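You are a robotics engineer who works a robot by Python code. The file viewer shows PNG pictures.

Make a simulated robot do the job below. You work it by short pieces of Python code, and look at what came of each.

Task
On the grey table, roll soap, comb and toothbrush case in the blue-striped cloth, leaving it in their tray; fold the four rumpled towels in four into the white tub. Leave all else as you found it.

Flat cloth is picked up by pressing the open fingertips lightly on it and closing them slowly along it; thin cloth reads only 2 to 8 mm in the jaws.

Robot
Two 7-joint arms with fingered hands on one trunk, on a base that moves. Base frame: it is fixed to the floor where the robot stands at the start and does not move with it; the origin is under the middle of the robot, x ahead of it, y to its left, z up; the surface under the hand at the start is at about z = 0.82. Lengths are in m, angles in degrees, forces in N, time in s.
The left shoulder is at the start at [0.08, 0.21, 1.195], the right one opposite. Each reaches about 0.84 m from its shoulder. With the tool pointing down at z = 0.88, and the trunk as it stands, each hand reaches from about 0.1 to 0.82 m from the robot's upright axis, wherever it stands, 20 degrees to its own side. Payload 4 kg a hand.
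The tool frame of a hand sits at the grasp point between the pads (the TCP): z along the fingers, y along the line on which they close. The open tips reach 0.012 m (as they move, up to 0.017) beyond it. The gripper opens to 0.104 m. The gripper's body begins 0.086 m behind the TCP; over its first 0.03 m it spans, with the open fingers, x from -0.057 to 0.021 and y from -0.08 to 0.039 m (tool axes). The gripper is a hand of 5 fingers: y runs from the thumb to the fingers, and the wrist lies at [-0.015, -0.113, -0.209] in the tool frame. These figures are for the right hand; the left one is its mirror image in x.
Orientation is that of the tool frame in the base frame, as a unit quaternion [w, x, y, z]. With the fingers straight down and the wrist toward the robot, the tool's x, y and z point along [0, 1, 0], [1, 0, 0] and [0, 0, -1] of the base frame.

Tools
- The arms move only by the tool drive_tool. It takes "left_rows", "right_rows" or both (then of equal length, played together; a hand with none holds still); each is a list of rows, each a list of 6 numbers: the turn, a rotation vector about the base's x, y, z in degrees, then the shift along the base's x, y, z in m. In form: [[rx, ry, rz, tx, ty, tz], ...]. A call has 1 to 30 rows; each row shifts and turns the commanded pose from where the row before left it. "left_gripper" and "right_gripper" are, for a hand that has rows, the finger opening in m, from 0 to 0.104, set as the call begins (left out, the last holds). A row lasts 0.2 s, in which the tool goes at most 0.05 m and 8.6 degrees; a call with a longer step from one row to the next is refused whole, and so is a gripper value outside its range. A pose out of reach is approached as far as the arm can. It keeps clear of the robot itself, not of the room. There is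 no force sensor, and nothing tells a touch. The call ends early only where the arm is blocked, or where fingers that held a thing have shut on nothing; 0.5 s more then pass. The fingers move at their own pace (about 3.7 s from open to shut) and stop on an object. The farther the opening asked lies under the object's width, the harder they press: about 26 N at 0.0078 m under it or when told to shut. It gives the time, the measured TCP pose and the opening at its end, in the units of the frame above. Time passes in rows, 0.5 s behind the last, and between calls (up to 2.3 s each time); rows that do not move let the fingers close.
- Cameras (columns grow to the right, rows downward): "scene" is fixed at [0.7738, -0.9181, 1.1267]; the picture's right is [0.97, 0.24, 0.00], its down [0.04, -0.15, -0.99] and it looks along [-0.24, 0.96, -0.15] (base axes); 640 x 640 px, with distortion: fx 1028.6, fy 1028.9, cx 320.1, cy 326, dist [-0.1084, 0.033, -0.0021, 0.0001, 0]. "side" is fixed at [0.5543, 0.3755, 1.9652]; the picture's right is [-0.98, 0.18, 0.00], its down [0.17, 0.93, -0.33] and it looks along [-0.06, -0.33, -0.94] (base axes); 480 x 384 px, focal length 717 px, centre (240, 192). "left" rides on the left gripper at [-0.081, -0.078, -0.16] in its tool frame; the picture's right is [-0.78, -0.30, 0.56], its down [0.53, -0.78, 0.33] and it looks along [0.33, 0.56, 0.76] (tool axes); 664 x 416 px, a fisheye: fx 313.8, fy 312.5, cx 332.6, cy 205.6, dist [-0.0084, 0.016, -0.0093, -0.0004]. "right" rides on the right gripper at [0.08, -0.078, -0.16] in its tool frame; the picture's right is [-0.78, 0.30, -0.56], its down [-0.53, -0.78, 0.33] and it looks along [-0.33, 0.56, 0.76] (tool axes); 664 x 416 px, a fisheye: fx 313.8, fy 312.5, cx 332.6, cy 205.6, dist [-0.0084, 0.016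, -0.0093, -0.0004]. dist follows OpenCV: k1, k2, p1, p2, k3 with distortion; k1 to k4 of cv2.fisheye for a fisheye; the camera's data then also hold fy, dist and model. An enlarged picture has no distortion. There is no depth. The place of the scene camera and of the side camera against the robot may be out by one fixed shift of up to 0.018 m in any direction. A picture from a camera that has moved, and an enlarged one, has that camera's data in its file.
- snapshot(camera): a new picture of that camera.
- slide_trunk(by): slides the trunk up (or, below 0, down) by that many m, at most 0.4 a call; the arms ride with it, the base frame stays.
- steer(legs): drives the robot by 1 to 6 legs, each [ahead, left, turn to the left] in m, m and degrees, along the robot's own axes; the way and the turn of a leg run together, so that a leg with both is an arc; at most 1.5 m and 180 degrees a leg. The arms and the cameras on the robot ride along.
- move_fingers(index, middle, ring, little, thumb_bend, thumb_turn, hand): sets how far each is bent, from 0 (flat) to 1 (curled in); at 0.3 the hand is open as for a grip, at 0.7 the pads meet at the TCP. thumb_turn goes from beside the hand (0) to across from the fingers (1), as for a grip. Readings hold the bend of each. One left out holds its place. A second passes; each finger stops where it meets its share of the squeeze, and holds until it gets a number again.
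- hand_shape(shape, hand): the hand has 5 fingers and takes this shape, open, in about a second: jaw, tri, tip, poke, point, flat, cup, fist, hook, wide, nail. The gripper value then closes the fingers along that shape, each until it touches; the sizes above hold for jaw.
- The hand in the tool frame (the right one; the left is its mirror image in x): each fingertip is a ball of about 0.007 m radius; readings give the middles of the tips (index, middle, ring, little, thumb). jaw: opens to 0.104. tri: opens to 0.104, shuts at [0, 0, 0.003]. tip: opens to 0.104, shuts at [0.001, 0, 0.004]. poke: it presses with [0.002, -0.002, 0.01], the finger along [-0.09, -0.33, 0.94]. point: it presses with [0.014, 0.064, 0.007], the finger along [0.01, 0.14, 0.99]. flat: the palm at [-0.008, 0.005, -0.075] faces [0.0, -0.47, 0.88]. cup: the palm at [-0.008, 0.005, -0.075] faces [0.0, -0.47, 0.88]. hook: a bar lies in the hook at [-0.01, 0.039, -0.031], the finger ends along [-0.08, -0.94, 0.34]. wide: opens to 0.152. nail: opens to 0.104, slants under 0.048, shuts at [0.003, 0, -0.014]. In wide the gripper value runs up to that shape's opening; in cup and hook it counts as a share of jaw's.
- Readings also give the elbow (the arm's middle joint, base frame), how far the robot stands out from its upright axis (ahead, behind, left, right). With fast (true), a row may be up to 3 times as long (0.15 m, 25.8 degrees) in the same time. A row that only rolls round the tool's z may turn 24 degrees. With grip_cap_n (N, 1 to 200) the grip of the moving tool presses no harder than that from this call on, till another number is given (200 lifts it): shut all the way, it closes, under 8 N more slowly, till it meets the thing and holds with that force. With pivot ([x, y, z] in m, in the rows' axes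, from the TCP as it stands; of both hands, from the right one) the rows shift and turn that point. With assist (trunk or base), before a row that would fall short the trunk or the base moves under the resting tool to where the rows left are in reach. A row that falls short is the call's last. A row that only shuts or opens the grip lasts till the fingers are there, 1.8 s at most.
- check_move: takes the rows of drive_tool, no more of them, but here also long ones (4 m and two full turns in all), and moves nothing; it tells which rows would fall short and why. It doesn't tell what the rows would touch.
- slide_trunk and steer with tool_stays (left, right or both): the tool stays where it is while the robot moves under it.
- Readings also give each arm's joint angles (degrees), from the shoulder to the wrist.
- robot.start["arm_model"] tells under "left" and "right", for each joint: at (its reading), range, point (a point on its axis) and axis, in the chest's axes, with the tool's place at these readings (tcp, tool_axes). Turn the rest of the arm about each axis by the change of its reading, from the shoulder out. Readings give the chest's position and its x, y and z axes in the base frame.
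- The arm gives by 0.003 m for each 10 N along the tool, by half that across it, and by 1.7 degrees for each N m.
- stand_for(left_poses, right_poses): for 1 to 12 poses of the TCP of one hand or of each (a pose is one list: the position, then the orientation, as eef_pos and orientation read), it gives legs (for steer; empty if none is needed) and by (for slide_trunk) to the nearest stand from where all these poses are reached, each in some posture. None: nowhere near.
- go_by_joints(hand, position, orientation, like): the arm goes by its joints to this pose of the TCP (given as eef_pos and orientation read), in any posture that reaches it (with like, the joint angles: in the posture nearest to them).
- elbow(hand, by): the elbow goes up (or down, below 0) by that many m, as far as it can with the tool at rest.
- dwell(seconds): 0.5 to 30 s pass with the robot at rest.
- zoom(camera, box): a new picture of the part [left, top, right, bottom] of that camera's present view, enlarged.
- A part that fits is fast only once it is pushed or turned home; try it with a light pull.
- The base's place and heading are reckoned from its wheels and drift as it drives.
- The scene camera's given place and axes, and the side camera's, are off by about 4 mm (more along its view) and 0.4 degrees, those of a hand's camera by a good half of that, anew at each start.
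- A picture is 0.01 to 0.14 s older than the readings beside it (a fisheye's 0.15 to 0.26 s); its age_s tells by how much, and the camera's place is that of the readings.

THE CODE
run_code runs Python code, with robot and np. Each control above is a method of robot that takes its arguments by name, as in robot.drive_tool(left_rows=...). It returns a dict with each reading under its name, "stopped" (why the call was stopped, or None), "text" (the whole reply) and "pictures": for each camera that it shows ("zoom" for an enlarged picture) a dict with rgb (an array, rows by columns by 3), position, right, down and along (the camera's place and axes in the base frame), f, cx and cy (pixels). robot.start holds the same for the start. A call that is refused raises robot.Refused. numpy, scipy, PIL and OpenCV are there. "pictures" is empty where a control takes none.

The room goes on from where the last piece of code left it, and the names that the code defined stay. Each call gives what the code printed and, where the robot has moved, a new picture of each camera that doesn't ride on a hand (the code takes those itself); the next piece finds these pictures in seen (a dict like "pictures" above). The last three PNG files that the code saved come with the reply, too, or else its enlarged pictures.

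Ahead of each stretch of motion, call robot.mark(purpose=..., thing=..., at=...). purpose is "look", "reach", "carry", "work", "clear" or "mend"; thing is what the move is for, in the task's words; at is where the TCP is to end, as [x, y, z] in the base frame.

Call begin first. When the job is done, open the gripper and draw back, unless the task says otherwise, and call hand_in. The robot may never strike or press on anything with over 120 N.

Request:
begin()

```text
The code runs in /workdir/runs/start0.
t: 0.0
left_eef_pos: [0.3488, 0.2902, 0.9519]
left_orientation: [0.001, 0.708, 0.707, 0.0]
left_opening: 0.1036
left_shape: jaw
left_bend: [0.3, 0.3, 0.3, 0.3, 0.3, 0.97]
left_fingertips: [[-0.006, 0.0576, 0.0028], [0.0112, 0.0593, 0.0034], [0.028, 0.0597, 0.0], [0.0424, 0.0566, -0.0187], [-0.0008, -0.0587, 0.0021]]
left_joint angles: [93.9, 26.1, -68.8, 136.9, 36.5, -102.8, 3.3]
left_elbow: [0.053, 0.334, 0.922]
right_eef_pos: [0.5399, -0.1243, 1.0279]
right_orientation: [0.0, 0.707, 0.707, 0.0]
right_opening: 0.1036
right_shape: jaw
right_bend: [0.3, 0.3, 0.3, 0.3, 0.3, 0.97]
right_fingertips: [[0.0059, 0.0578, 0.0027], [-0.0112, 0.059, 0.0038], [-0.0276, 0.059, 0.0], [-0.0431, 0.0569, -0.0197], [-0.001, -0.0588, 0.0021]]
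right_joint angles: [30.6, 68.6, -60.2, 100.3, 39.8, -98.5, 47.5]
right_elbow: [0.309, -0.365, 1.076]
trunk travel left (down, up): [-0.57, 0.27]
robot x, y, heading: [0.0006, -0.0019, 0.2]
stands out: [0.62, 0.27, 0.4, 0.44]
chest position: [0.0025, 0.0003, 1.1948]
chest axes: [[1.0, 0.0, -0.0021], [0.0, 1.0, -0.0003], [0.0021, 0.0003, 1.0]]
at 0 s; pictures: scene, side
```

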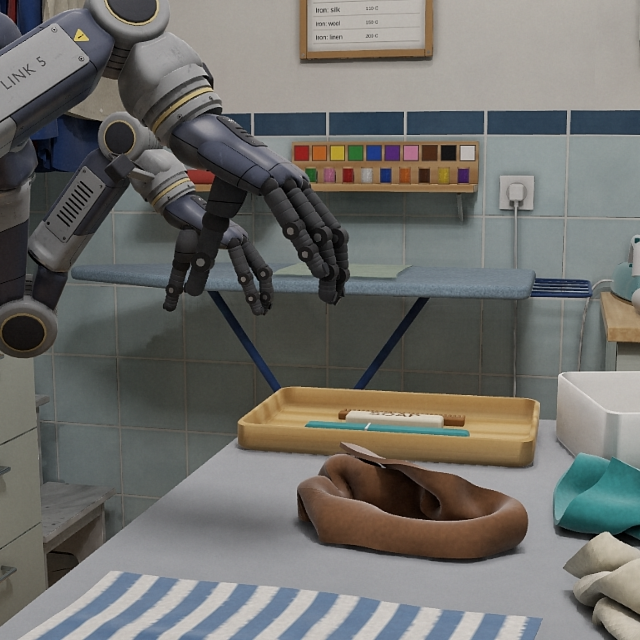

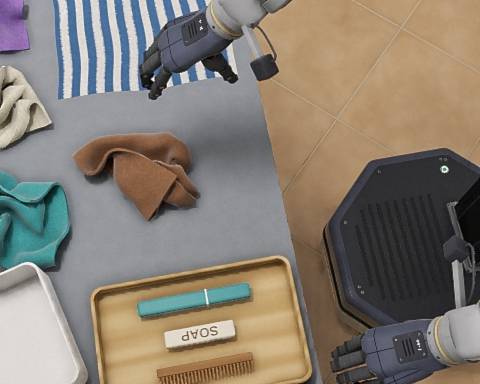

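```python
import numpy as np, cv2, os
from PIL import Image
print(os.getcwd())
print(robot.start.keys())
for k,v in robot.start.items():
    if k not in ('pictures','text'): print(k, v)
for c,p in robot.start['pictures'].items():
    print(c,{k:v for k,v in p.items() if k!='rgb'})
L=robot.snapshot(camera='left'); R=robot.snapshot(camera='right')
for r in (L,R):
    for c,p in r['pictures'].items():
        print(c,{k:v for k,v in p.items() if k!='rgb'})
        Image.fromarray(p['rgb']).save(f'{c}.png')
```

```text
/workdir/runs/start0
dict_keys(['stopped', 'text', 't', 'left_eef_pos', 'left_orientation', 'left_opening', 'left_shape', 'left_bend', 'left_fingertips', 'left_joint angles', 'left_elbow', 'right_eef_pos', 'right_orientation', 'right_opening', 'right_shape', 'right_bend', 'right_fingertips', 'right_joint angles', 'right_elbow', 'trunk travel left (down, up)', 'robot x, y, heading', 'stands out', 'chest position', 'chest axes', 'pictures', 'arm_model'])
stopped None
t 0.0
left_eef_pos [0.3488, 0.2902, 0.9519]
left_orientation [0.001, 0.708, 0.707, 0.0]
left_opening 0.1036
left_shape jaw
left_bend [0.3, 0.3, 0.3, 0.3, 0.3, 0.97]
left_fingertips [[-0.006, 0.0576, 0.0028], [0.0112, 0.0593, 0.0034], [0.028, 0.0597, 0.0], [0.0424, 0.0566, -0.0187], [-0.0008, -0.0587, 0.0021]]
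left_joint angles [93.9, 26.1, -68.8, 136.9, 36.5, -102.8, 3.3]
left_elbow [0.053, 0.334, 0.922]
right_eef_pos [0.5399, -0.1243, 1.0279]
right_orientation [0.0, 0.707, 0.707, 0.0]
right_opening 0.1036
right_shape jaw
right_bend [0.3, 0.3, 0.3, 0.3, 0.3, 0.97]
right_fingertips [[0.0059, 0.0578, 0.0027], [-0.0112, 0.059, 0.0038], [-0.0276, 0.059, 0.0], [-0.0431, 0.0569, -0.0197], [-0.001, -0.0588, 0.0021]]
right_joint angles [30.6, 68.6, -60.2, 100.3, 39.8, -98.5, 47.5]
right_elbow [0.309, -0.365, 1.076]
trunk travel left (down, up) [-0.57, 0.27]
robot x, y, heading [0.0006, -0.0019, 0.2]
stands out [0.62, 0.27, 0.4, 0.44]
chest position [0.0025, 0.0003, 1.1948]
chest axes [[1.0, 0.0, -0.0021], [0.0, 1.0, -0.0003], [0.0021, 0.0003, 1.0]]
arm_model {'left': {'at': [93.86, 26.07, -68.77, 136.94, 36.52, -102.78, 3.29], 'range': [[-107.0, 107.0], [-66.0, 124.0], [-147.0, 147.0], [2.0, 147.0], [-164.0, 164.0], [-115.0, 115.0], [-172.0, 172.0]], 'point': [[0.0773, 0.2097, 0.0703], [0.0775, 0.2097, 0.0003], [0.075, 0.2492, -0.0805], [0.051, 0.3335, -0.2724], [0.0996, 0.3165, -0.1889], [0.2301, 0.3051, -0.0326], [0.2726, 0.3049, -0.0882]], 'axis': [[-0.0021, -0.0003, 1.0], [0.9977, 0.0673, 0.0021], [0.0277, -0.4387, 0.8982], [0.4186, -0.8109, -0.4089], [-0.64, 0.0561, -0.7663], [-0.0471, -0.9983, -0.0337], [-0.6063, 0.0018, 0.7952]], 'slides': [False, False, False, False, False, False, False], 'tcp': [0.3447, 0.2897, -0.2411], 'tool_axes': [[0.0015, 1.0, -0.0011], [1.0, -0.0015, 0.0056], [0.0056, -0.0011, -1.0]]}, 'right': {'at': [30.58, 68.63, -60.17, 100.32, 39.79, -98.5, 47.49], 'range': [[-107.0, 107.0], [-66.0, 124.0], [-147.0, 147.0], [2.0, 147.0], [-164.0, 164.0], [-115.0, 115.0], [-172.0, 172.0]], 'point': [[0.0773, -0.2103, 0.0702], [0.0775, -0.2103, 0.0002], [0.1497, -0.2529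, -0.0324], [0.3063, -0.3655, -0.1179], [0.3309, -0.2886, -0.0623], [0.4212, -0.1399, 0.0442], [0.4636, -0.1399, -0.0115]], 'axis': [[0.0021, 0.0003, -1.0], [-0.5087, -0.8609, -0.0013], [0.8025, -0.4737, -0.3628], [0.0173, -0.5893, 0.8077], [0.4429, 0.7288, 0.5222], [0.5869, -0.676, 0.4456], [0.6048, 0.0002, -0.7964]], 'slides': [False, False, False, False, False, False, False], 'tcp': [0.5355, -0.1248, -0.1646], 'tool_axes': [[0.0002, 1.0, 0.0004], [1.0, -0.0002, 0.0038], [0.0038, 0.0004, -1.0]]}}
scene {'position': array([ 0.7738, -0.9181,  1.1267]), 'right': array([0.9705, 0.2411, 0.    ]), 'down': array([ 0.0363, -0.146 , -0.9886]), 'along': array([-0.2384,  0.9594, -0.1505]), 'f': 1028.6, 'cx': 320.1, 'cy': 326.0, 'fy': 1028.9, 'dist': array([-1.084e-01,  3.300e-02, -2.100e-03,  1.000e-04,  0.000e+00]), 'model': 'radial', 'age_s': 0.021}
right {'position': array([ 0.4623, -0.0436,  1.1876]), 'right': array([ 0.2966, -0.7751,  0.5579]), 'down': array([-0.7766, -0.5358, -0.3314]), 'along': array([ 0.5557, -0.3349, -0.7609]), 'f': 313.8, 'cx': 332.6, 'cy': 205.6, 'fy': 312.5, 'dist': array([-0.0084,  0.016 , -0.0093, -0.0004]), 'model': 'fisheye', 'age_s': 0.229}
left {'position': array([0.2705, 0.2099, 1.112 ]), 'right': array([-0.2957, -0.7777, -0.5547]), 'down': array([-0.7759,  0.5343, -0.3354]), 'along': array([ 0.5572,  0.3313, -0.7614]), 'f': 313.8, 'cx': 332.6, 'cy': 205.6, 'fy': 312.5, 'dist': array([-0.0084,  0.016 , -0.0093, -0.0004]), 'model': 'fisheye', 'age_s': 0.224}
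side {'position': array([0.5543, 0.3755, 1.9652]), 'right': array([-0.9836,  0.1804,  0.    ]), 'down': array([ 0.1701,  0.9276, -0.3326]), 'along': array([-0.06  , -0.3271, -0.9431]), 'f': 716.6, 'cx': 240.0, 'cy': 192.0, 'age_s': 0.051}
left {'position': array([0.2705, 0.2099, 1.112 ]), 'right': array([-0.2957, -0.7777, -0.5547]), 'down': array([-0.7759,  0.5343, -0.3354]), 'along': array([ 0.5572,  0.3313, -0.7614]), 'f': 313.8, 'cx': 332.6, 'cy': 205.6, 'fy': 312.5, 'dist': array([-0.0084,  0.016 , -0.0093, -0.0004]), 'model': 'fisheye', 'age_s': 0.224}
right {'position': array([ 0.4623, -0.0436,  1.1876]), 'right': array([ 0.2966, -0.7751,  0.5579]), 'down': array([-0.7766, -0.5358, -0.3314]), 'along': array([ 0.5557, -0.3349, -0.7609]), 'f': 313.8, 'cx': 332.6, 'cy': 205.6, 'fy': 312.5, 'dist': array([-0.0084,  0.016 , -0.0093, -0.0004]), 'model': 'fisheye', 'age_s': 0.229}
at 0 s; pictures: left.png, right.png
```

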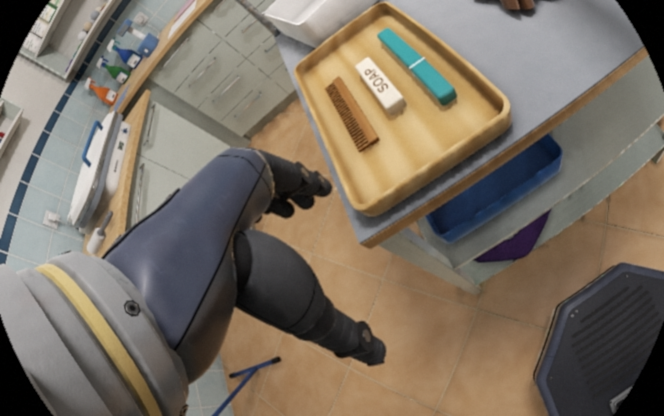

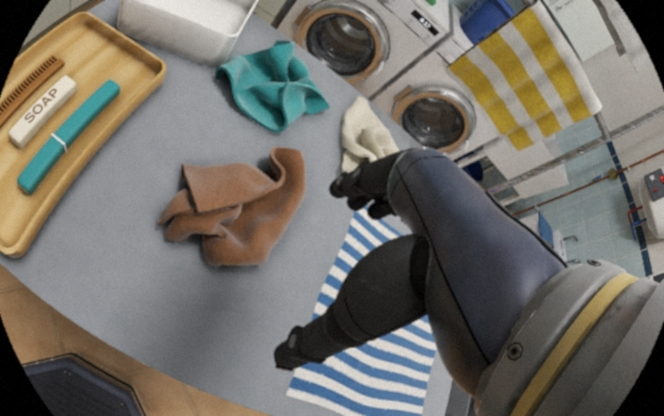

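```python
helpers = r'''
import numpy as np, cv2
from PIL import Image, ImageDraw
from scipy.spatial.transform import Rotation as Rot, Slerp
def proj(p,P):
    P=np.asarray(P,float); d=P-np.asarray(p['position'])
    x=d@np.asarray(p['right']); y=d@np.asarray(p['down']); z=d@np.asarray(p['along'])
    fx=p['f']; fy=p.get('fy',fx); m=p.get('model')
    if m=='fisheye':
        r=np.hypot(x,y)+1e-12; th=np.arctan2(r,z); k=p['dist']
        td=th*(1+k[0]*th**2+k[1]*th**4+k[2]*th**6+k[3]*th**8)
        u=fx*td*x/r+p['cx']; v=fy*td*y/r+p['cy']
        bad=th>1.25
    else:
        zz=np.where(z>1e-6,z,1e-6); a=x/zz; b=y/zz; bad=z<=1e-6
        if m=='radial':
            k1,k2,p1,p2,k3=p['dist']; r2=a*a+b*b; s=1+k1*r2+k2*r2**2+k3*r2**3
            bad=bad|(r2>0.6)
            a,b=a*s+2*p1*a*b+p2*(r2+2*a*a), b*s+p1*(r2+2*b*b)+2*p2*a*b
        u=fx*a+p['cx']; v=fy*b+p['cy']
    u=np.where(bad,-1e4,u); v=np.where(bad,-1e4,v)
    return np.stack([u,v],-1)
def ray(p,uv):
    uv=np.asarray(uv,float); fx=p['f']; fy=p.get('fy',fx); m=p.get('model')
    a=(uv[...,0]-p['cx'])/fx; b=(uv[...,1]-p['cy'])/fy
    if m=='fisheye':
        td=np.hypot(a,b)+1e-12; th=td.copy(); k=p['dist']
        for _ in range(20): th=td/(1+k[0]*th**2+k[1]*th**4+k[2]*th**6+k[3]*th**8)
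        c=np.stack([np.sin(th)*a/td,np.sin(th)*b/td,np.cos(th)],-1)
    else:
        if m=='radial':
            k1,k2,p1,p2,k3=p['dist']; a0,b0=a.copy(),b.copy()
            for _ in range(20):
                r2=a*a+b*b; s=1+k1*r2+k2*r2**2+k3*r2**3
                a,b=(a0-2*p1*a*b-p2*(r2+2*a*a))/s,(b0-p1*(r2+2*b*b)-2*p2*a*b)/s
        c=np.stack([a,b,np.ones_like(a)],-1)
    d=c@np.array([p['right'],p['down'],p['along']])
    return d/np.linalg.norm(d,axis=-1,keepdims=True)
def onz(p,uv,z):
    d=ray(p,uv); o=np.asarray(p['position']); t=(z-o[2])/d[...,2]
    return o+d*t[...,None]
def tri(*obs):
    A=np.zeros((3,3)); b=np.zeros(3); L=[]
    for p,uv in obs:
        d=ray(p,uv); M=np.eye(3)-np.outer(d,d); A+=M; b+=M@np.asarray(p['position']); L.append((M,np.asarray(p['position'])))
    X=np.linalg.solve(A,b)
    return X,[round(float(np.linalg.norm(M@(X-o))),4) for M,o in L]
def ortho(p,z,xr,yr,res=0.0015,grid=0.05,draw=True):
    # picture: up = +x, left = +y
    xs=np.arange(xr[1],xr[0],-res); ys=np.arange(yr[1],yr[0],-res)
    X,Y=np.meshgrid(xs,ys,indexing='ij'); P=np.stack([X,Y,np.full_like(X,z)],-1)
    uv=proj(p,P).astype(np.float32)
    im=cv2.remap(np.ascontiguousarray(p['rgb']),uv[...,0],uv[...,1],cv2.INTER_CUBIC)
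    if draw: im=gridon(im,xr,yr,res,grid)
    return im
def gridon(im,xr,yr,res,grid=0.05):
    ov=im.copy()
    for g in np.arange(np.ceil(xr[0]/grid-1e-6)*grid,xr[1],grid):
        r=int(round((xr[1]-g)/res)); cv2.line(ov,(0,r),(im.shape[1],r),(255,255,0),1)
    for g in np.arange(np.ceil(yr[0]/grid-1e-6)*grid,yr[1],grid):
        c=int(round((yr[1]-g)/res)); cv2.line(ov,(c,0),(c,im.shape[0]),(255,255,0),1)
    im=cv2.addWeighted(im,0.75,ov,0.25,0)
    for g in np.arange(np.ceil(xr[0]/grid-1e-6)*grid,xr[1],grid):
        r=int(round((xr[1]-g)/res)); cv2.putText(im,'%.2f'%g,(2,r-2),0,0.38,(255,0,0),1,cv2.LINE_AA)
    for i,g in enumerate(np.arange(np.ceil(yr[0]/grid-1e-6)*grid,yr[1],grid)):
        c=int(round((yr[1]-g)/res)); cv2.putText(im,'%.2f'%g,(c-14,12+(12*(i%2) if grid/res<42 else 0)),0,0.38,(255,0,0),1,cv2.LINE_AA)
    return im
def save(im,n): Image.fromarray(np.ascontiguousarray(im)).save(n if n.endswith('.png') else n+'.png')
def up(im,s=2): return cv2.resize(im,None,fx=s,fy=s,interpolation=cv2.INTER_CUBIC)
'''
open('helpers.py','w').write(helpers); exec(helpers)
def snap(c): return robot.snapshot(camera=c)['pictures'][c]
def zoom(c,box): return robot.zoom(camera=c,box=box)['pictures']['zoom']
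P0={c:robot.start['pictures'][c] for c in ('scene','side','left','right')}
xr=(0.3,1.25); yr=(-0.8,0.55)
save(ortho(P0['side'],0.82,xr,yr),'o_side'); save(ortho(P0['right'],0.82,xr,yr),'o_right'); save(ortho(P0['left'],0.82,xr,yr),'o_left')
```

```text
at 0 s; pictures: o_side.png, o_right.png, o_left.png
```

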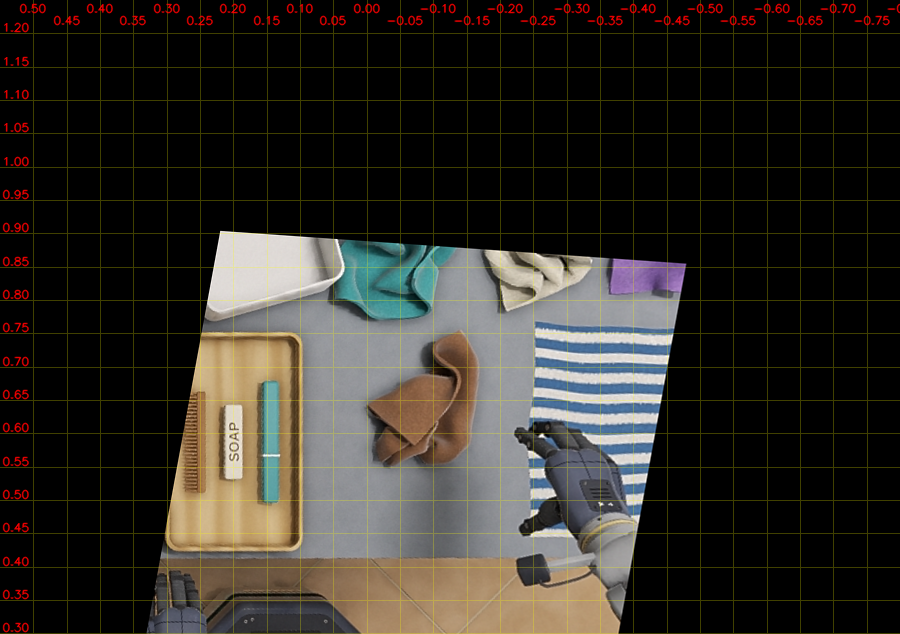

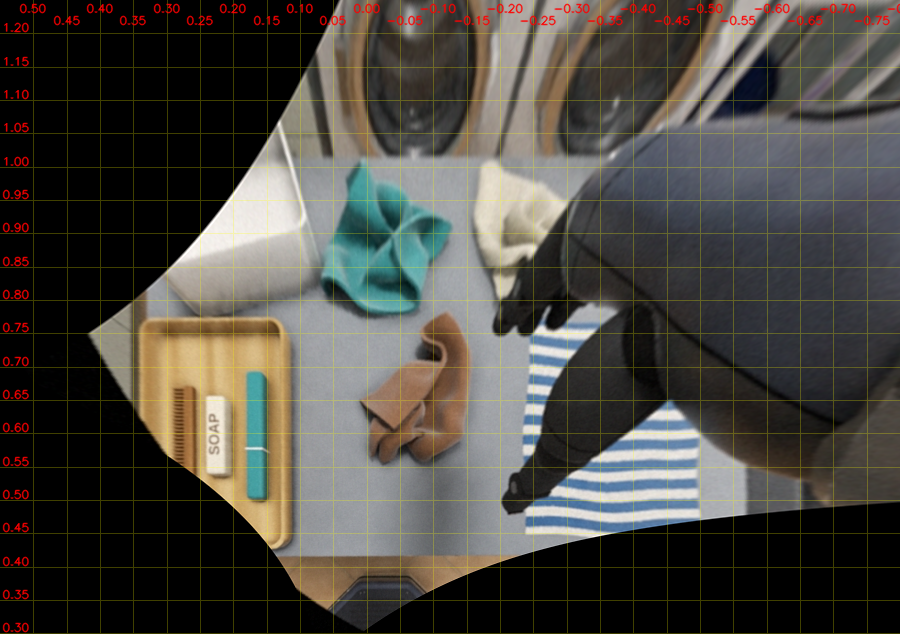

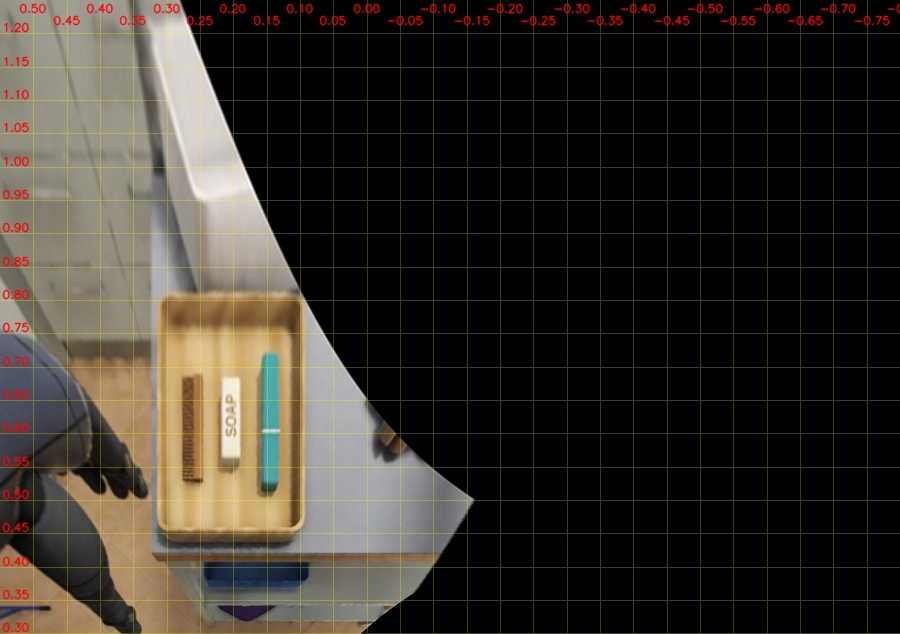

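```python
z1=zoom('scene',[220,340,560,480]); z2=zoom('scene',[260,400,640,640]); z3=zoom('side',[0,0,240,240])
for z in (z1,z2,z3): print(z['rgb'].shape,{k:v for k,v in z.items() if k!='rgb'})
save(z1['rgb'],'z1');save(z2['rgb'],'z2');save(z3['rgb'],'z3')
```

```text
(640, 640, 3) {'position': array([ 0.7738, -0.9181,  1.1267]), 'right': array([0.9705, 0.2411, 0.    ]), 'down': array([ 0.0363, -0.146 , -0.9886]), 'along': array([-0.2384,  0.9594, -0.1505]), 'f': 1921.6, 'cx': 187.7, 'cy': 161.6, 'age_s': 0.021}
(640, 640, 3) {'position': array([ 0.7738, -0.9181,  1.1267]), 'right': array([0.9705, 0.2411, 0.    ]), 'down': array([ 0.0363, -0.146 , -0.9886]), 'along': array([-0.2384,  0.9594, -0.1505]), 'f': 1697.7, 'cx': 100.4, 'cy': 89.5, 'age_s': 0.021}
(384, 480, 3) {'position': array([0.5543, 0.3755, 1.9652]), 'right': array([-0.9836,  0.1804,  0.    ]), 'down': array([ 0.1701,  0.9276, -0.3326]), 'along': array([-0.06  , -0.3271, -0.9431]), 'f': 1146.5, 'cx': 384.0, 'cy': 307.2, 'age_s': 0.051}
at 0 s; pictures: z1.png, z2.png, z3.png
```

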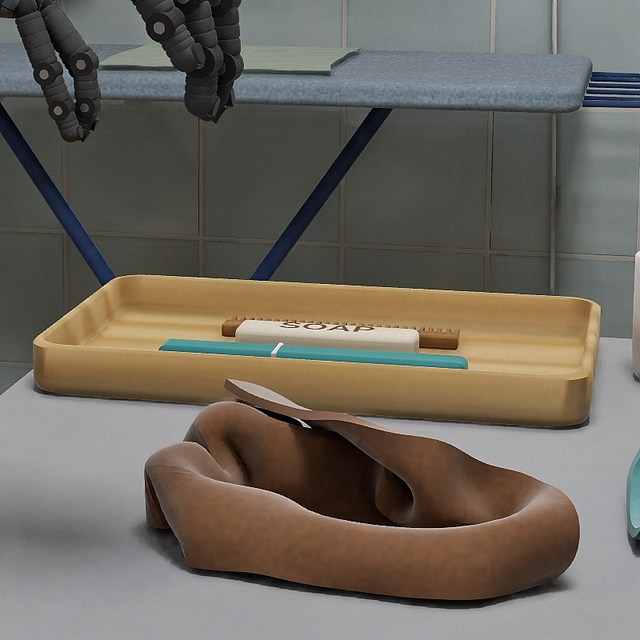

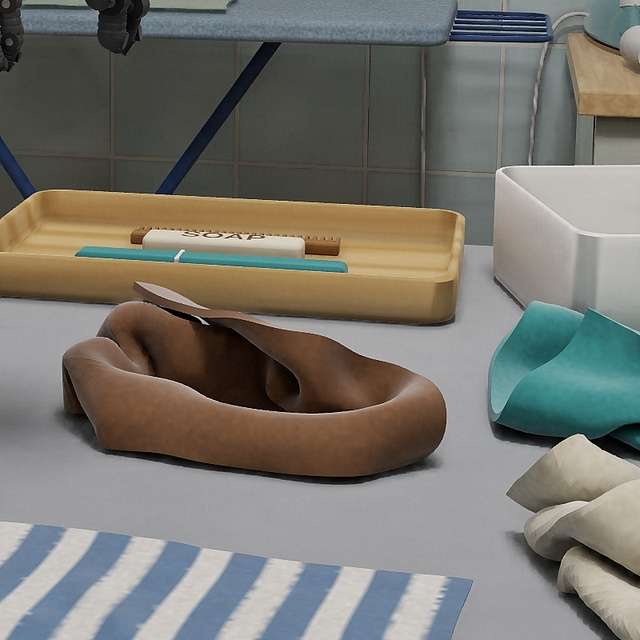

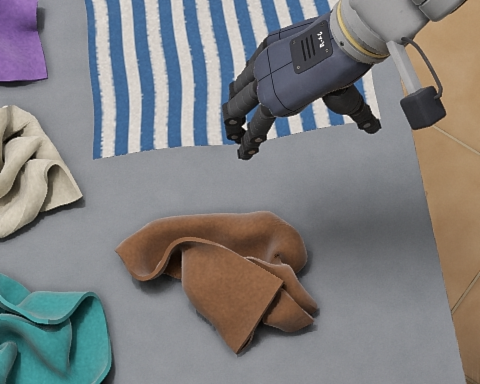

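```python
def crop(p,box,s=4,step=20):
    l,t,r,b=box; im=up(p['rgb'][t:b,l:r],s).copy()
    for u in range((l//step+1)*step,r,step):
        x=int((u-l+0.5)*s); cv2.line(im,(x,0),(x,8),(255,0,0),1); cv2.putText(im,str(u),(x-10,20),0,0.35,(255,0,0),1,cv2.LINE_AA)
    for v in range((t//step+1)*step,b,step):
        y=int((v-t+0.5)*s); cv2.line(im,(0,y),(8,y),(255,0,0),1); cv2.putText(im,str(v),(10,y+4),0,0.35,(255,0,0),1,cv2.LINE_AA)
    return im
Z={}
Z['s_items']=zoom('side',[125,270,275,390-6]); Z['sc_items']=zoom('scene',[300,385,480,455])
Z['l_items']=zoom('left',[310,10,480,170]); Z['r_items']=zoom('right',[0,40,140,210])
for k,z in Z.items(): print(k,z['rgb'].shape,{a:b for a,b in z.items() if a!='rgb'})
save(up(Z['s_items']['rgb'],2),'a'); save(up(Z['sc_items']['rgb'][200:440],2),'b'); save(up(Z['l_items']['rgb'],1.5),'c')
```

```text
s_items (384, 480, 3) {'position': array([0.5543, 0.3755, 1.9652]), 'right': array([-0.9836,  0.1804,  0.    ]), 'down': array([ 0.1701,  0.9276, -0.3326]), 'along': array([-0.06  , -0.3271, -0.9431]), 'f': 2293.0, 'cx': 368.0, 'cy': -230.4, 'age_s': 0.051}
sc_items (640, 640, 3) {'position': array([ 0.7738, -0.9181,  1.1267]), 'right': array([0.9705, 0.2411, 0.    ]), 'down': array([ 0.0363, -0.146 , -0.9886]), 'along': array([-0.2384,  0.9594, -0.1505]), 'f': 3640.3, 'cx': 71.3, 'cy': -13.9, 'age_s': 0.021}
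l_items (664, 664, 3) {'position': array([0.2705, 0.2099, 1.112 ]), 'right': array([-0.2957, -0.7777, -0.5547]), 'down': array([-0.7759,  0.5343, -0.3354]), 'along': array([ 0.5572,  0.3313, -0.7614]), 'f': 973.3, 'cx': 81.4, 'cy': 775.6, 'age_s': 0.224}
r_items (664, 664, 3) {'position': array([ 0.4623, -0.0436,  1.1876]), 'right': array([ 0.2966, -0.7751,  0.5579]), 'down': array([-0.7766, -0.5358, -0.3314]), 'along': array([ 0.5557, -0.3349, -0.7609]), 'f': 306.3, 'cx': 656.6, 'cy': 656.6, 'age_s': 0.229}
at 0 s; pictures: a.png, b.png, c.png
```

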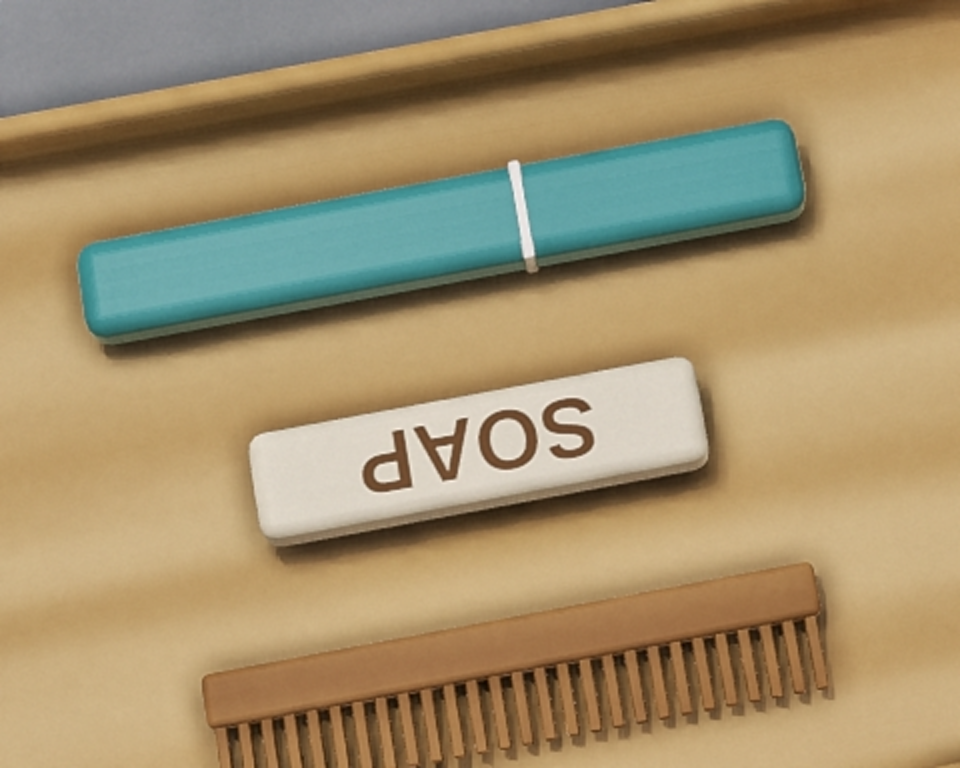

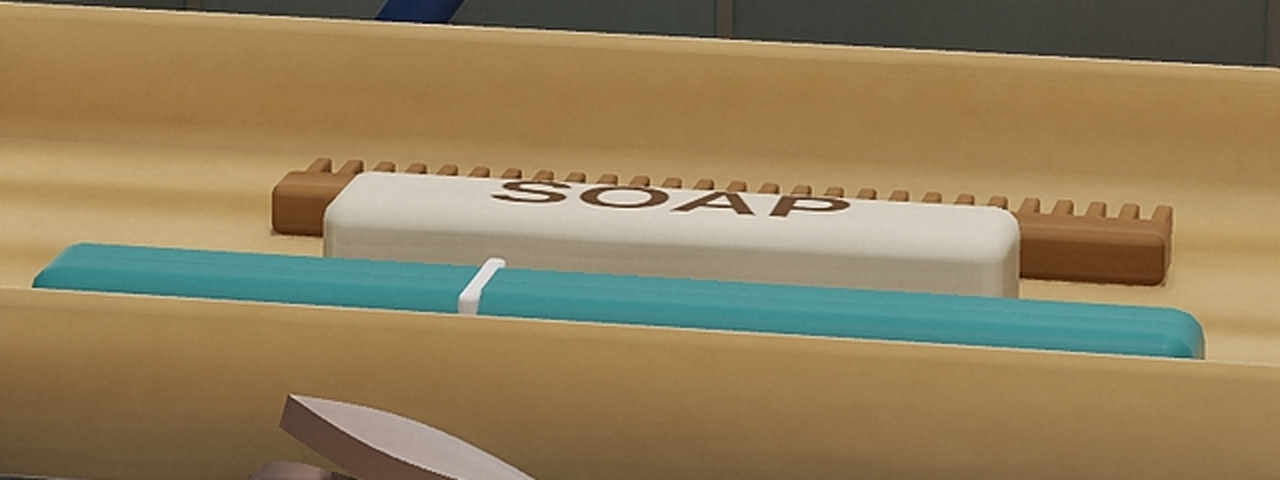

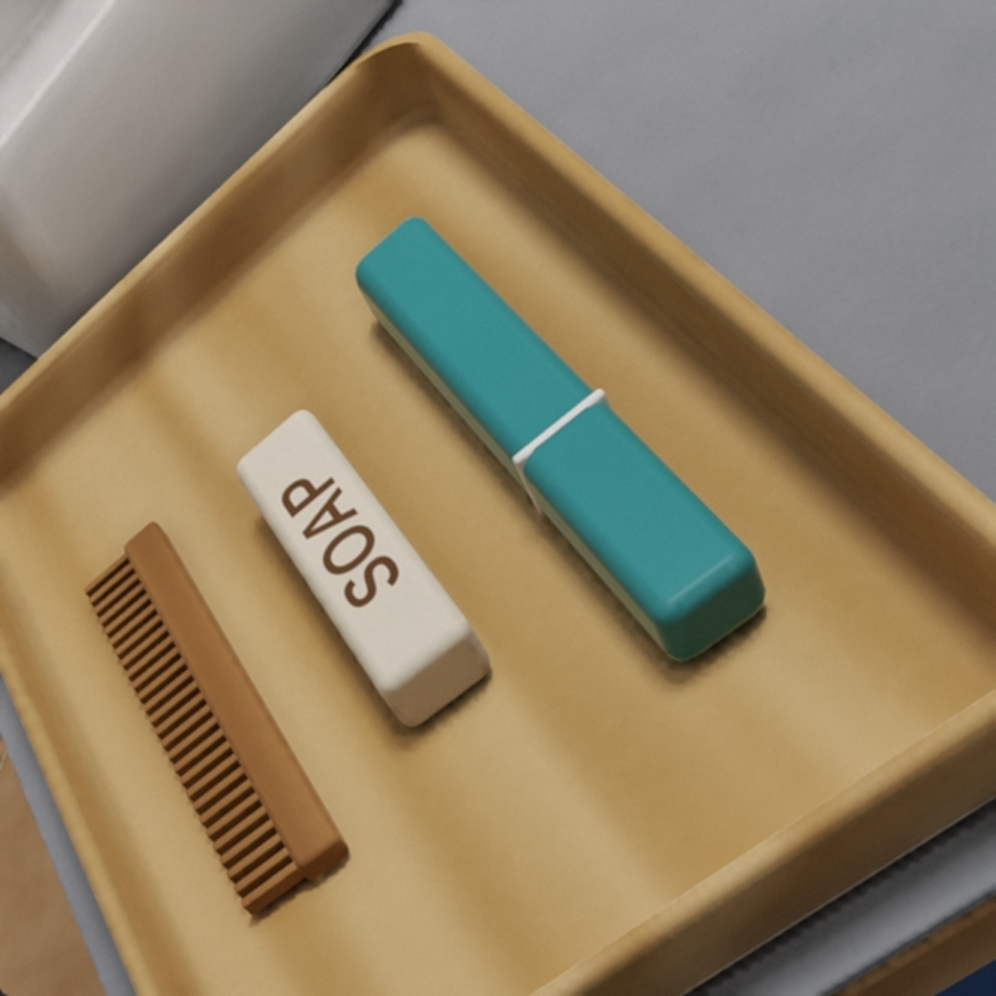

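```python
Z['r_brown']=zoom('right',[150,130,320,280]); Z['r_cloth']=zoom('right',[270,200,460,416]); Z['s_brown']=zoom('side',[50,80,250,230])
save(up(Z['r_brown']['rgb'],1.5),'a'); save(up(Z['r_cloth']['rgb'],1.5),'b'); save(up(Z['s_brown']['rgb'],2),'c')
for k in ('r_brown','r_cloth','s_brown'): print(k,Z[k]['rgb'].shape,Z[k]['f'])
```

```text
r_brown (664, 664, 3) 1046.6
r_cloth (664, 664, 3) 755.6
s_brown (384, 480, 3) 1719.7
at 0 s; pictures: a.png, b.png, c.png
```

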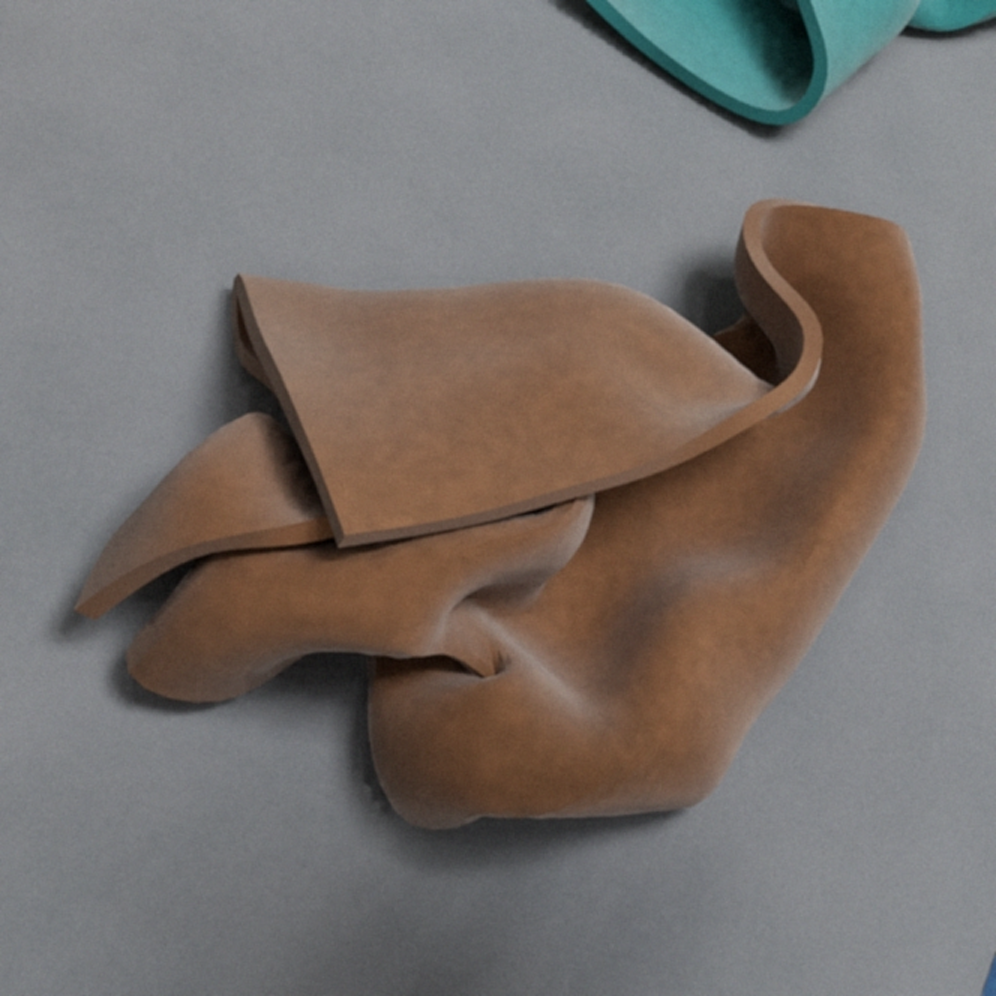

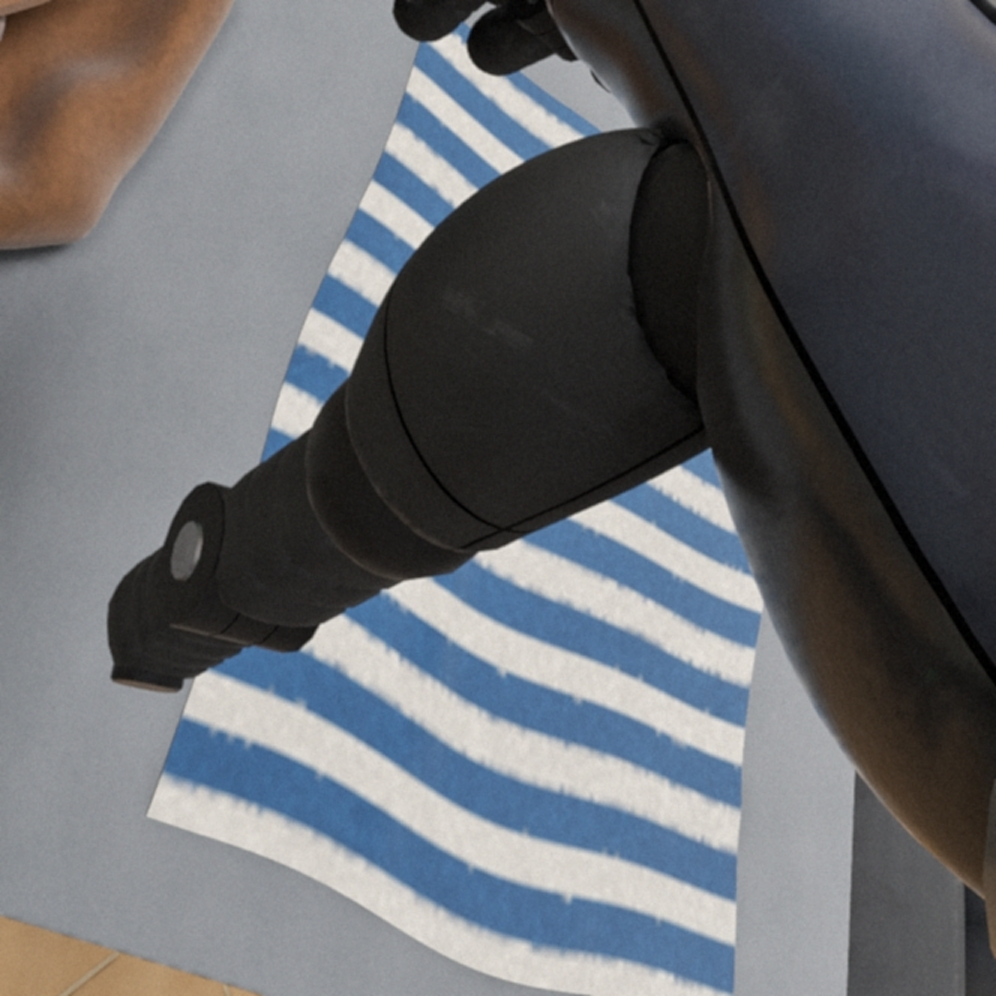

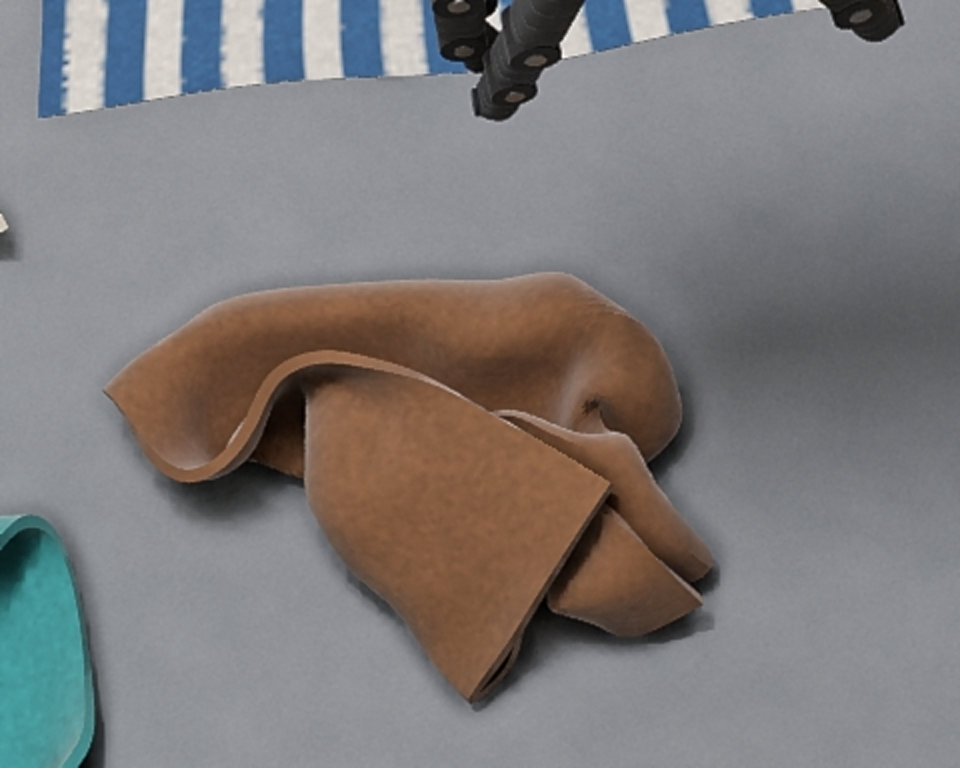

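```python
Z['r_far']=zoom('right',[200,20,420,190]); Z['r_tub']=zoom('right',[100,0,280,110]); Z['r_it2']=zoom('right',[20,60,130,170])
save(up(Z['r_far']['rgb'],1.5),'a'); save(up(Z['r_tub']['rgb'],1.5),'b'); save(up(Z['r_it2']['rgb'],1.5),'c')
for k in ('r_far','r_tub','r_it2'): print(k,Z[k]['rgb'].shape,Z[k]['f'])
```

```text
r_far (664, 664, 3) 784.7
r_tub (664, 664, 3) 682.7
r_it2 (664, 664, 3) 638.1
at 0 s; pictures: a.png, b.png, c.png
```

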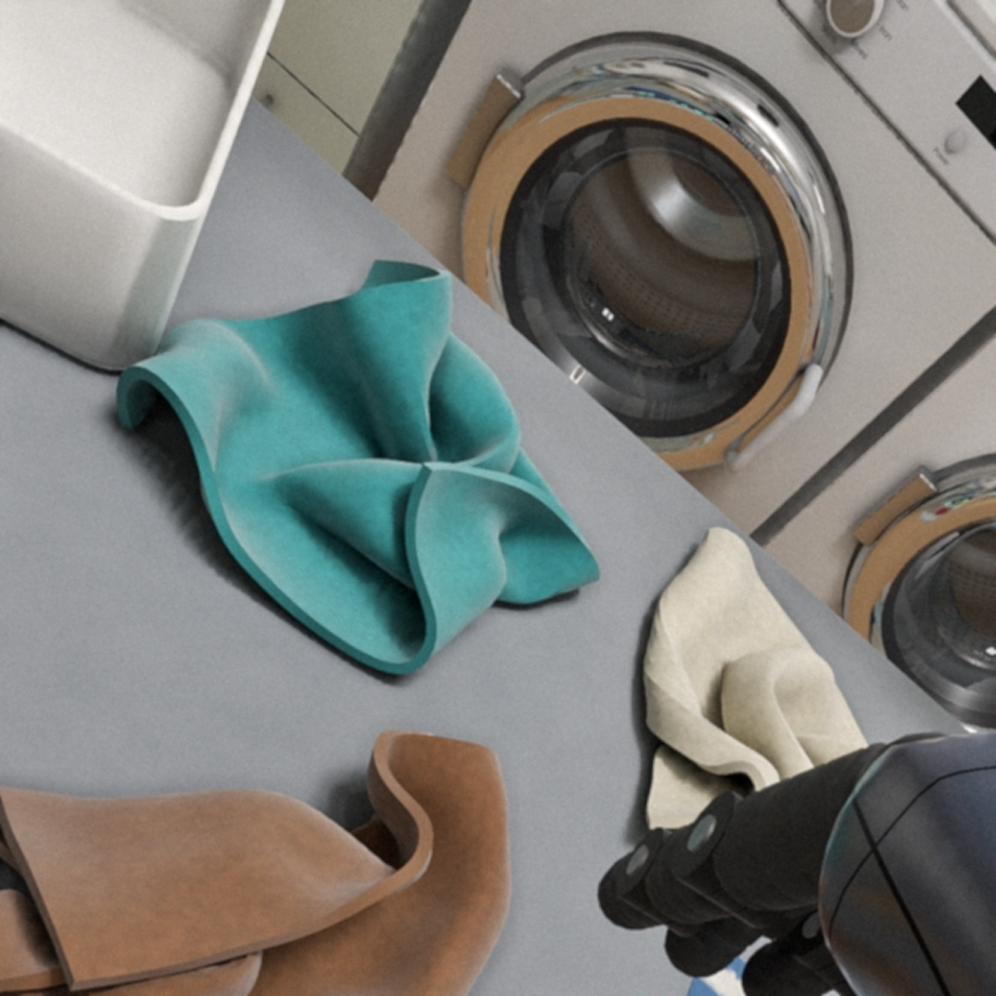

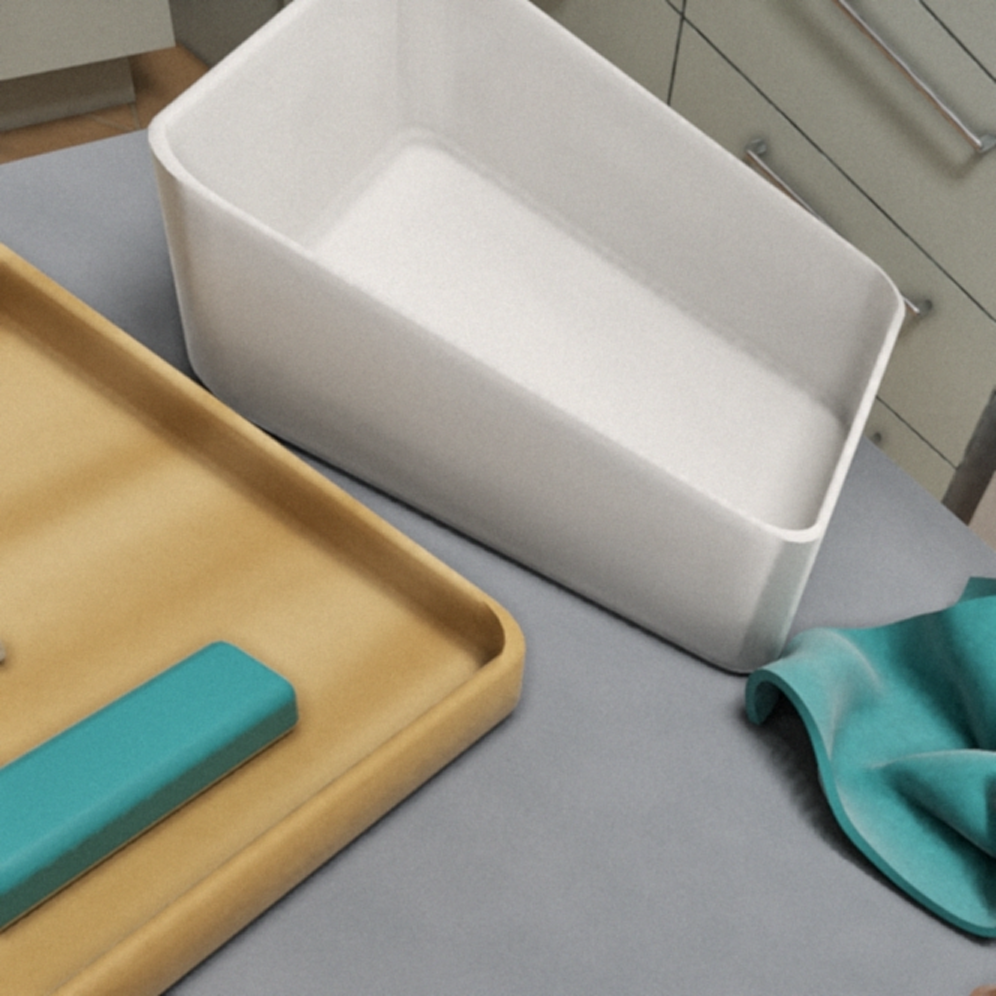

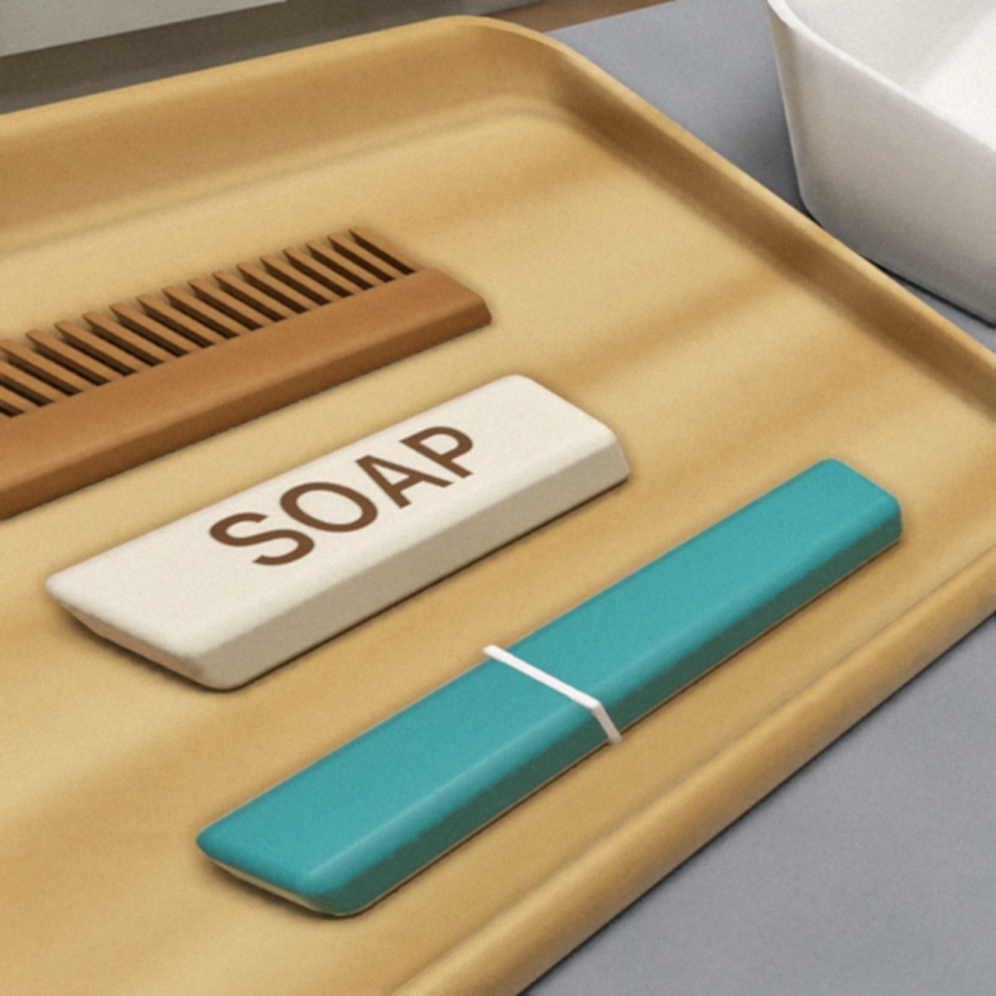

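```python
from scipy.optimize import least_squares
def S(u,v,s,off=(0,0)): return ((u+0.5)/s-0.5+off[0],(v+0.5)/s-0.5+off[1])
Z['z2']=z2; Z['z3']=z3; Z['scene']=P0['scene']; Z['side']=P0['side']
camof={'s_items':'side','s_brown':'side','z3':'side','side':'side','sc_items':'scene','z2':'scene','scene':'scene','l_items':'left','r_it2':'right','r_brown':'right','r_cloth':'right','r_far':'right'}
OBS={
'A':[('s_items',S(513,162,2)),('sc_items',S(468,297,2,(0,200))),('l_items',S(602,393,1.5)),('r_it2',S(598,704,1.5))],
'B':[('s_items',S(529,259,2)),('sc_items',S(497,260,2,(0,200))),('l_items',S(517,458,1.5)),('r_it2',S(487,650,1.5))],
'C':[('r_brown',S(343,535,1.5)),('s_brown',S(609,484,2)),('sc_items',S(290,395,2,(0,200)))],
'D':[('r_brown',S(76,608,1.5)),('s_brown',S(703,602,2))],
'E':[('s_brown',S(39,117,2)),('z2',(473,579))],
'F':[('r_cloth',S(147,817,1.5)),('scene',(113,570))],
'G':[('r_far',S(427,464,1.5)),('z2',(590,308))],
'H':[('l_items',S(87,590,1.5)),('r_it2',S(357,228,1.5)),('sc_items',S(1172,206,2,(0,200)))],
'I':[('l_items',S(246,902,1.5)),('s_items',S(828,686,2)),('sc_items',S(318,159,2,(0,200)))],
'J':[('z3',(81,198)),('z2',(506,493))],
}
def corr(p,d):
    q=dict(p); Rm=Rot.from_rotvec(d[3:6]).as_matrix(); q['position']=np.asarray(p['position'])+d[:3]
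    for k in ('right','down','along'): q[k]=Rm@np.asarray(p[k])
    return q
names=list(OBS); X0=np.array([tri(*[(Z[k],uv) for k,uv in OBS[n]])[0] for n in names])
cams=['side','scene','left','right']
def unpack(v):
    sh=v[:3]; D={c:v[3+6*i:9+6*i].copy() for i,c in enumerate(cams)}
    E={c:D[c].copy() for c in cams}
    for c in ('side','scene'): E[c][:3]+=sh
    return sh,D,E,v[27:].reshape(-1,3)
def res(v):
    sh,D,E,X=unpack(v); r=list(sh/0.01)
    for c in cams:
        k=1 if c in('side','scene') else 0.55
        r+=list(D[c][:3]/(0.003*k))+list(D[c][3:]/np.radians(0.3*k))
    for n,x in zip(names,X):
        for k,uv in OBS[n]:
            q=corr(Z[k],E[camof[k]]); d=ray(q,uv); e=x-q['position']; r+=list((e-d*(e@d))/0.0006)
    r+=[(X[names.index('E')][2]-X[names.index('F')][2])/0.001]
    return np.array(r)
sol=least_squares(res,np.r_[np.zeros(27),X0.ravel()])
sh,D,E,X=unpack(sol.x); print('cost',sol.cost,'shift',sh.round(4))
for c in cams: print(c,E[c][:3].round(4),np.degrees(E[c][3:]).round(2))
for n,x in zip(names,X): print(n,x.round(4),tri(*[(corr(Z[k],E[camof[k]]),uv) for k,uv in OBS[n]])[1])
```

```text
cost 8.592825089139383 shift [ 0.0053  0.0008 -0.004 ]
side [ 0.0047  0.0004 -0.006 ] [ 0.    0.02 -0.01]
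scene [ 0.0064  0.0012 -0.0022] [-0.11  0.02 -0.15]
left [-0.0015  0.0013  0.0008] [ 0.06 -0.02  0.09]
right [ 0.0013 -0.0014 -0.0006] [ 0.03 -0.04 -0.13]
A [0.5712 0.14   0.8471] [0.0004, 0.0002, 0.0006, 0.0005]
B [0.5709 0.1636 0.8472] [0.0003, 0.0, 0.0004, 0.0004]
C [ 0.5847 -0.0432  0.8813] [0.0003, 0.0004, 0.0003]
D [ 0.5607 -0.0102  0.8419] [0.0, 0.0]
E [ 0.7709 -0.2469  0.8221] [0.0005, 0.0005]
F [ 0.4502 -0.2381  0.8224] [0.0002, 0.0002]
G [ 0.8225 -0.0413  0.882 ] [0.0003, 0.0003]
H [0.6633 0.2759 0.834 ] [0.0004, 0.0003, 0.0007]
I [0.5181 0.2752 0.8347] [0.0005, 0.0004, 0.0003]
J [ 0.7839 -0.1933  0.8389] [0.0004, 0.0004]
at 0 s; pictures: none, as the robot has not moved
```

```python
CAL={}
for c in ('left','right'):
    M=np.array([P0[c][k] for k in ('right','down','along')]); CAL[c]=np.r_[M@E[c][:3],M@E[c][3:]]
EF={c:E[c].copy() for c in ('side','scene')}
def fix(p,c):
    if c in EF: return corr(p,EF[c])
    M=np.array([p[k] for k in ('right','down','along')]); return corr(p,np.r_[M.T@CAL[c][:3],M.T@CAL[c][3:]])
def snap(c): return fix(robot.snapshot(camera=c)['pictures'][c],c)
def zoom(c,box): return fix(robot.zoom(camera=c,box=[int(b) for b in box])['pictures']['zoom'],c)
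ZT=0.821
si=fix(Z['s_items'],'side'); li=fix(Z['l_items'],'left'); ri=fix(Z['r_it2'],'right'); ci=fix(Z['sc_items'],'scene'); rt=fix(Z['r_tub'],'right')
print('band bottom -y',onz(ri,S(617,741,1.5),0.827),onz(ri,S(617,741,1.5),0.825))
print('soap S top', tri((si,S(575,400,2)),(li,S(352,603,1.5)),(ri,S(258,560,1.5))))
print('soap P', tri((si,S(410,490,2)),(li,S(305,515,1.5)),(ri,S(402,440,1.5))))
print('comb spine far', tri((li,S(152,523,1.5)),(ri,S(484,303,1.5)),(si,S(205,677,2))))
xr=(0.42,0.80); yr=(0.07,0.33)
a=ortho(si,0.846,xr,yr,0.0005,0.02); b=ortho(li,0.846,xr,yr,0.0005,0.02)
save(np.hstack([a,b]),'a')
sd=fix(P0['side'],'side'); rr=fix(P0['right'],'right')
xr=(0.72,1.08); yr=(0.0,0.34)
print('tub', tri((rt,S(800,537,1.5)),(sd,(32,265))), tri((rt,S(152,135,1.5)),(fix(z2,'scene'),(497,170))))
save(np.hstack([ortho(rt,0.90,xr,yr,0.0007,0.02),ortho(sd,0.90,xr,yr,0.0007,0.02)]),'b')
xr=(0.42,0.80); yr=(-0.6,-0.2)
save(np.hstack([ortho(rr,0.822,xr,yr,0.0007,0.02),ortho(sd,0.822,xr,yr,0.0007,0.02)]),'c')
```

```text
band bottom -y [0.57138794 0.14085484 0.827     ] [0.57198678 0.14188724 0.825     ]
soap S top (array([0.56514581, 0.20575485, 0.84810575]), [0.006, 0.0077, 0.0027])
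soap P (array([0.60811424, 0.21261554, 0.8469125 ]), [0.001, 0.0021, 0.0013])
comb spine far (array([0.66401541, 0.24712787, 0.83532418]), [0.0011, 0.0007, 0.0005])
tub (array([0.82319077, 0.06515652, 0.89663079]), [0.001, 0.001]) (array([0.77314139, 0.24469093, 0.89699861]), [0.0027, 0.0027])
at 0 s; pictures: a.png, b.png, c.png
```

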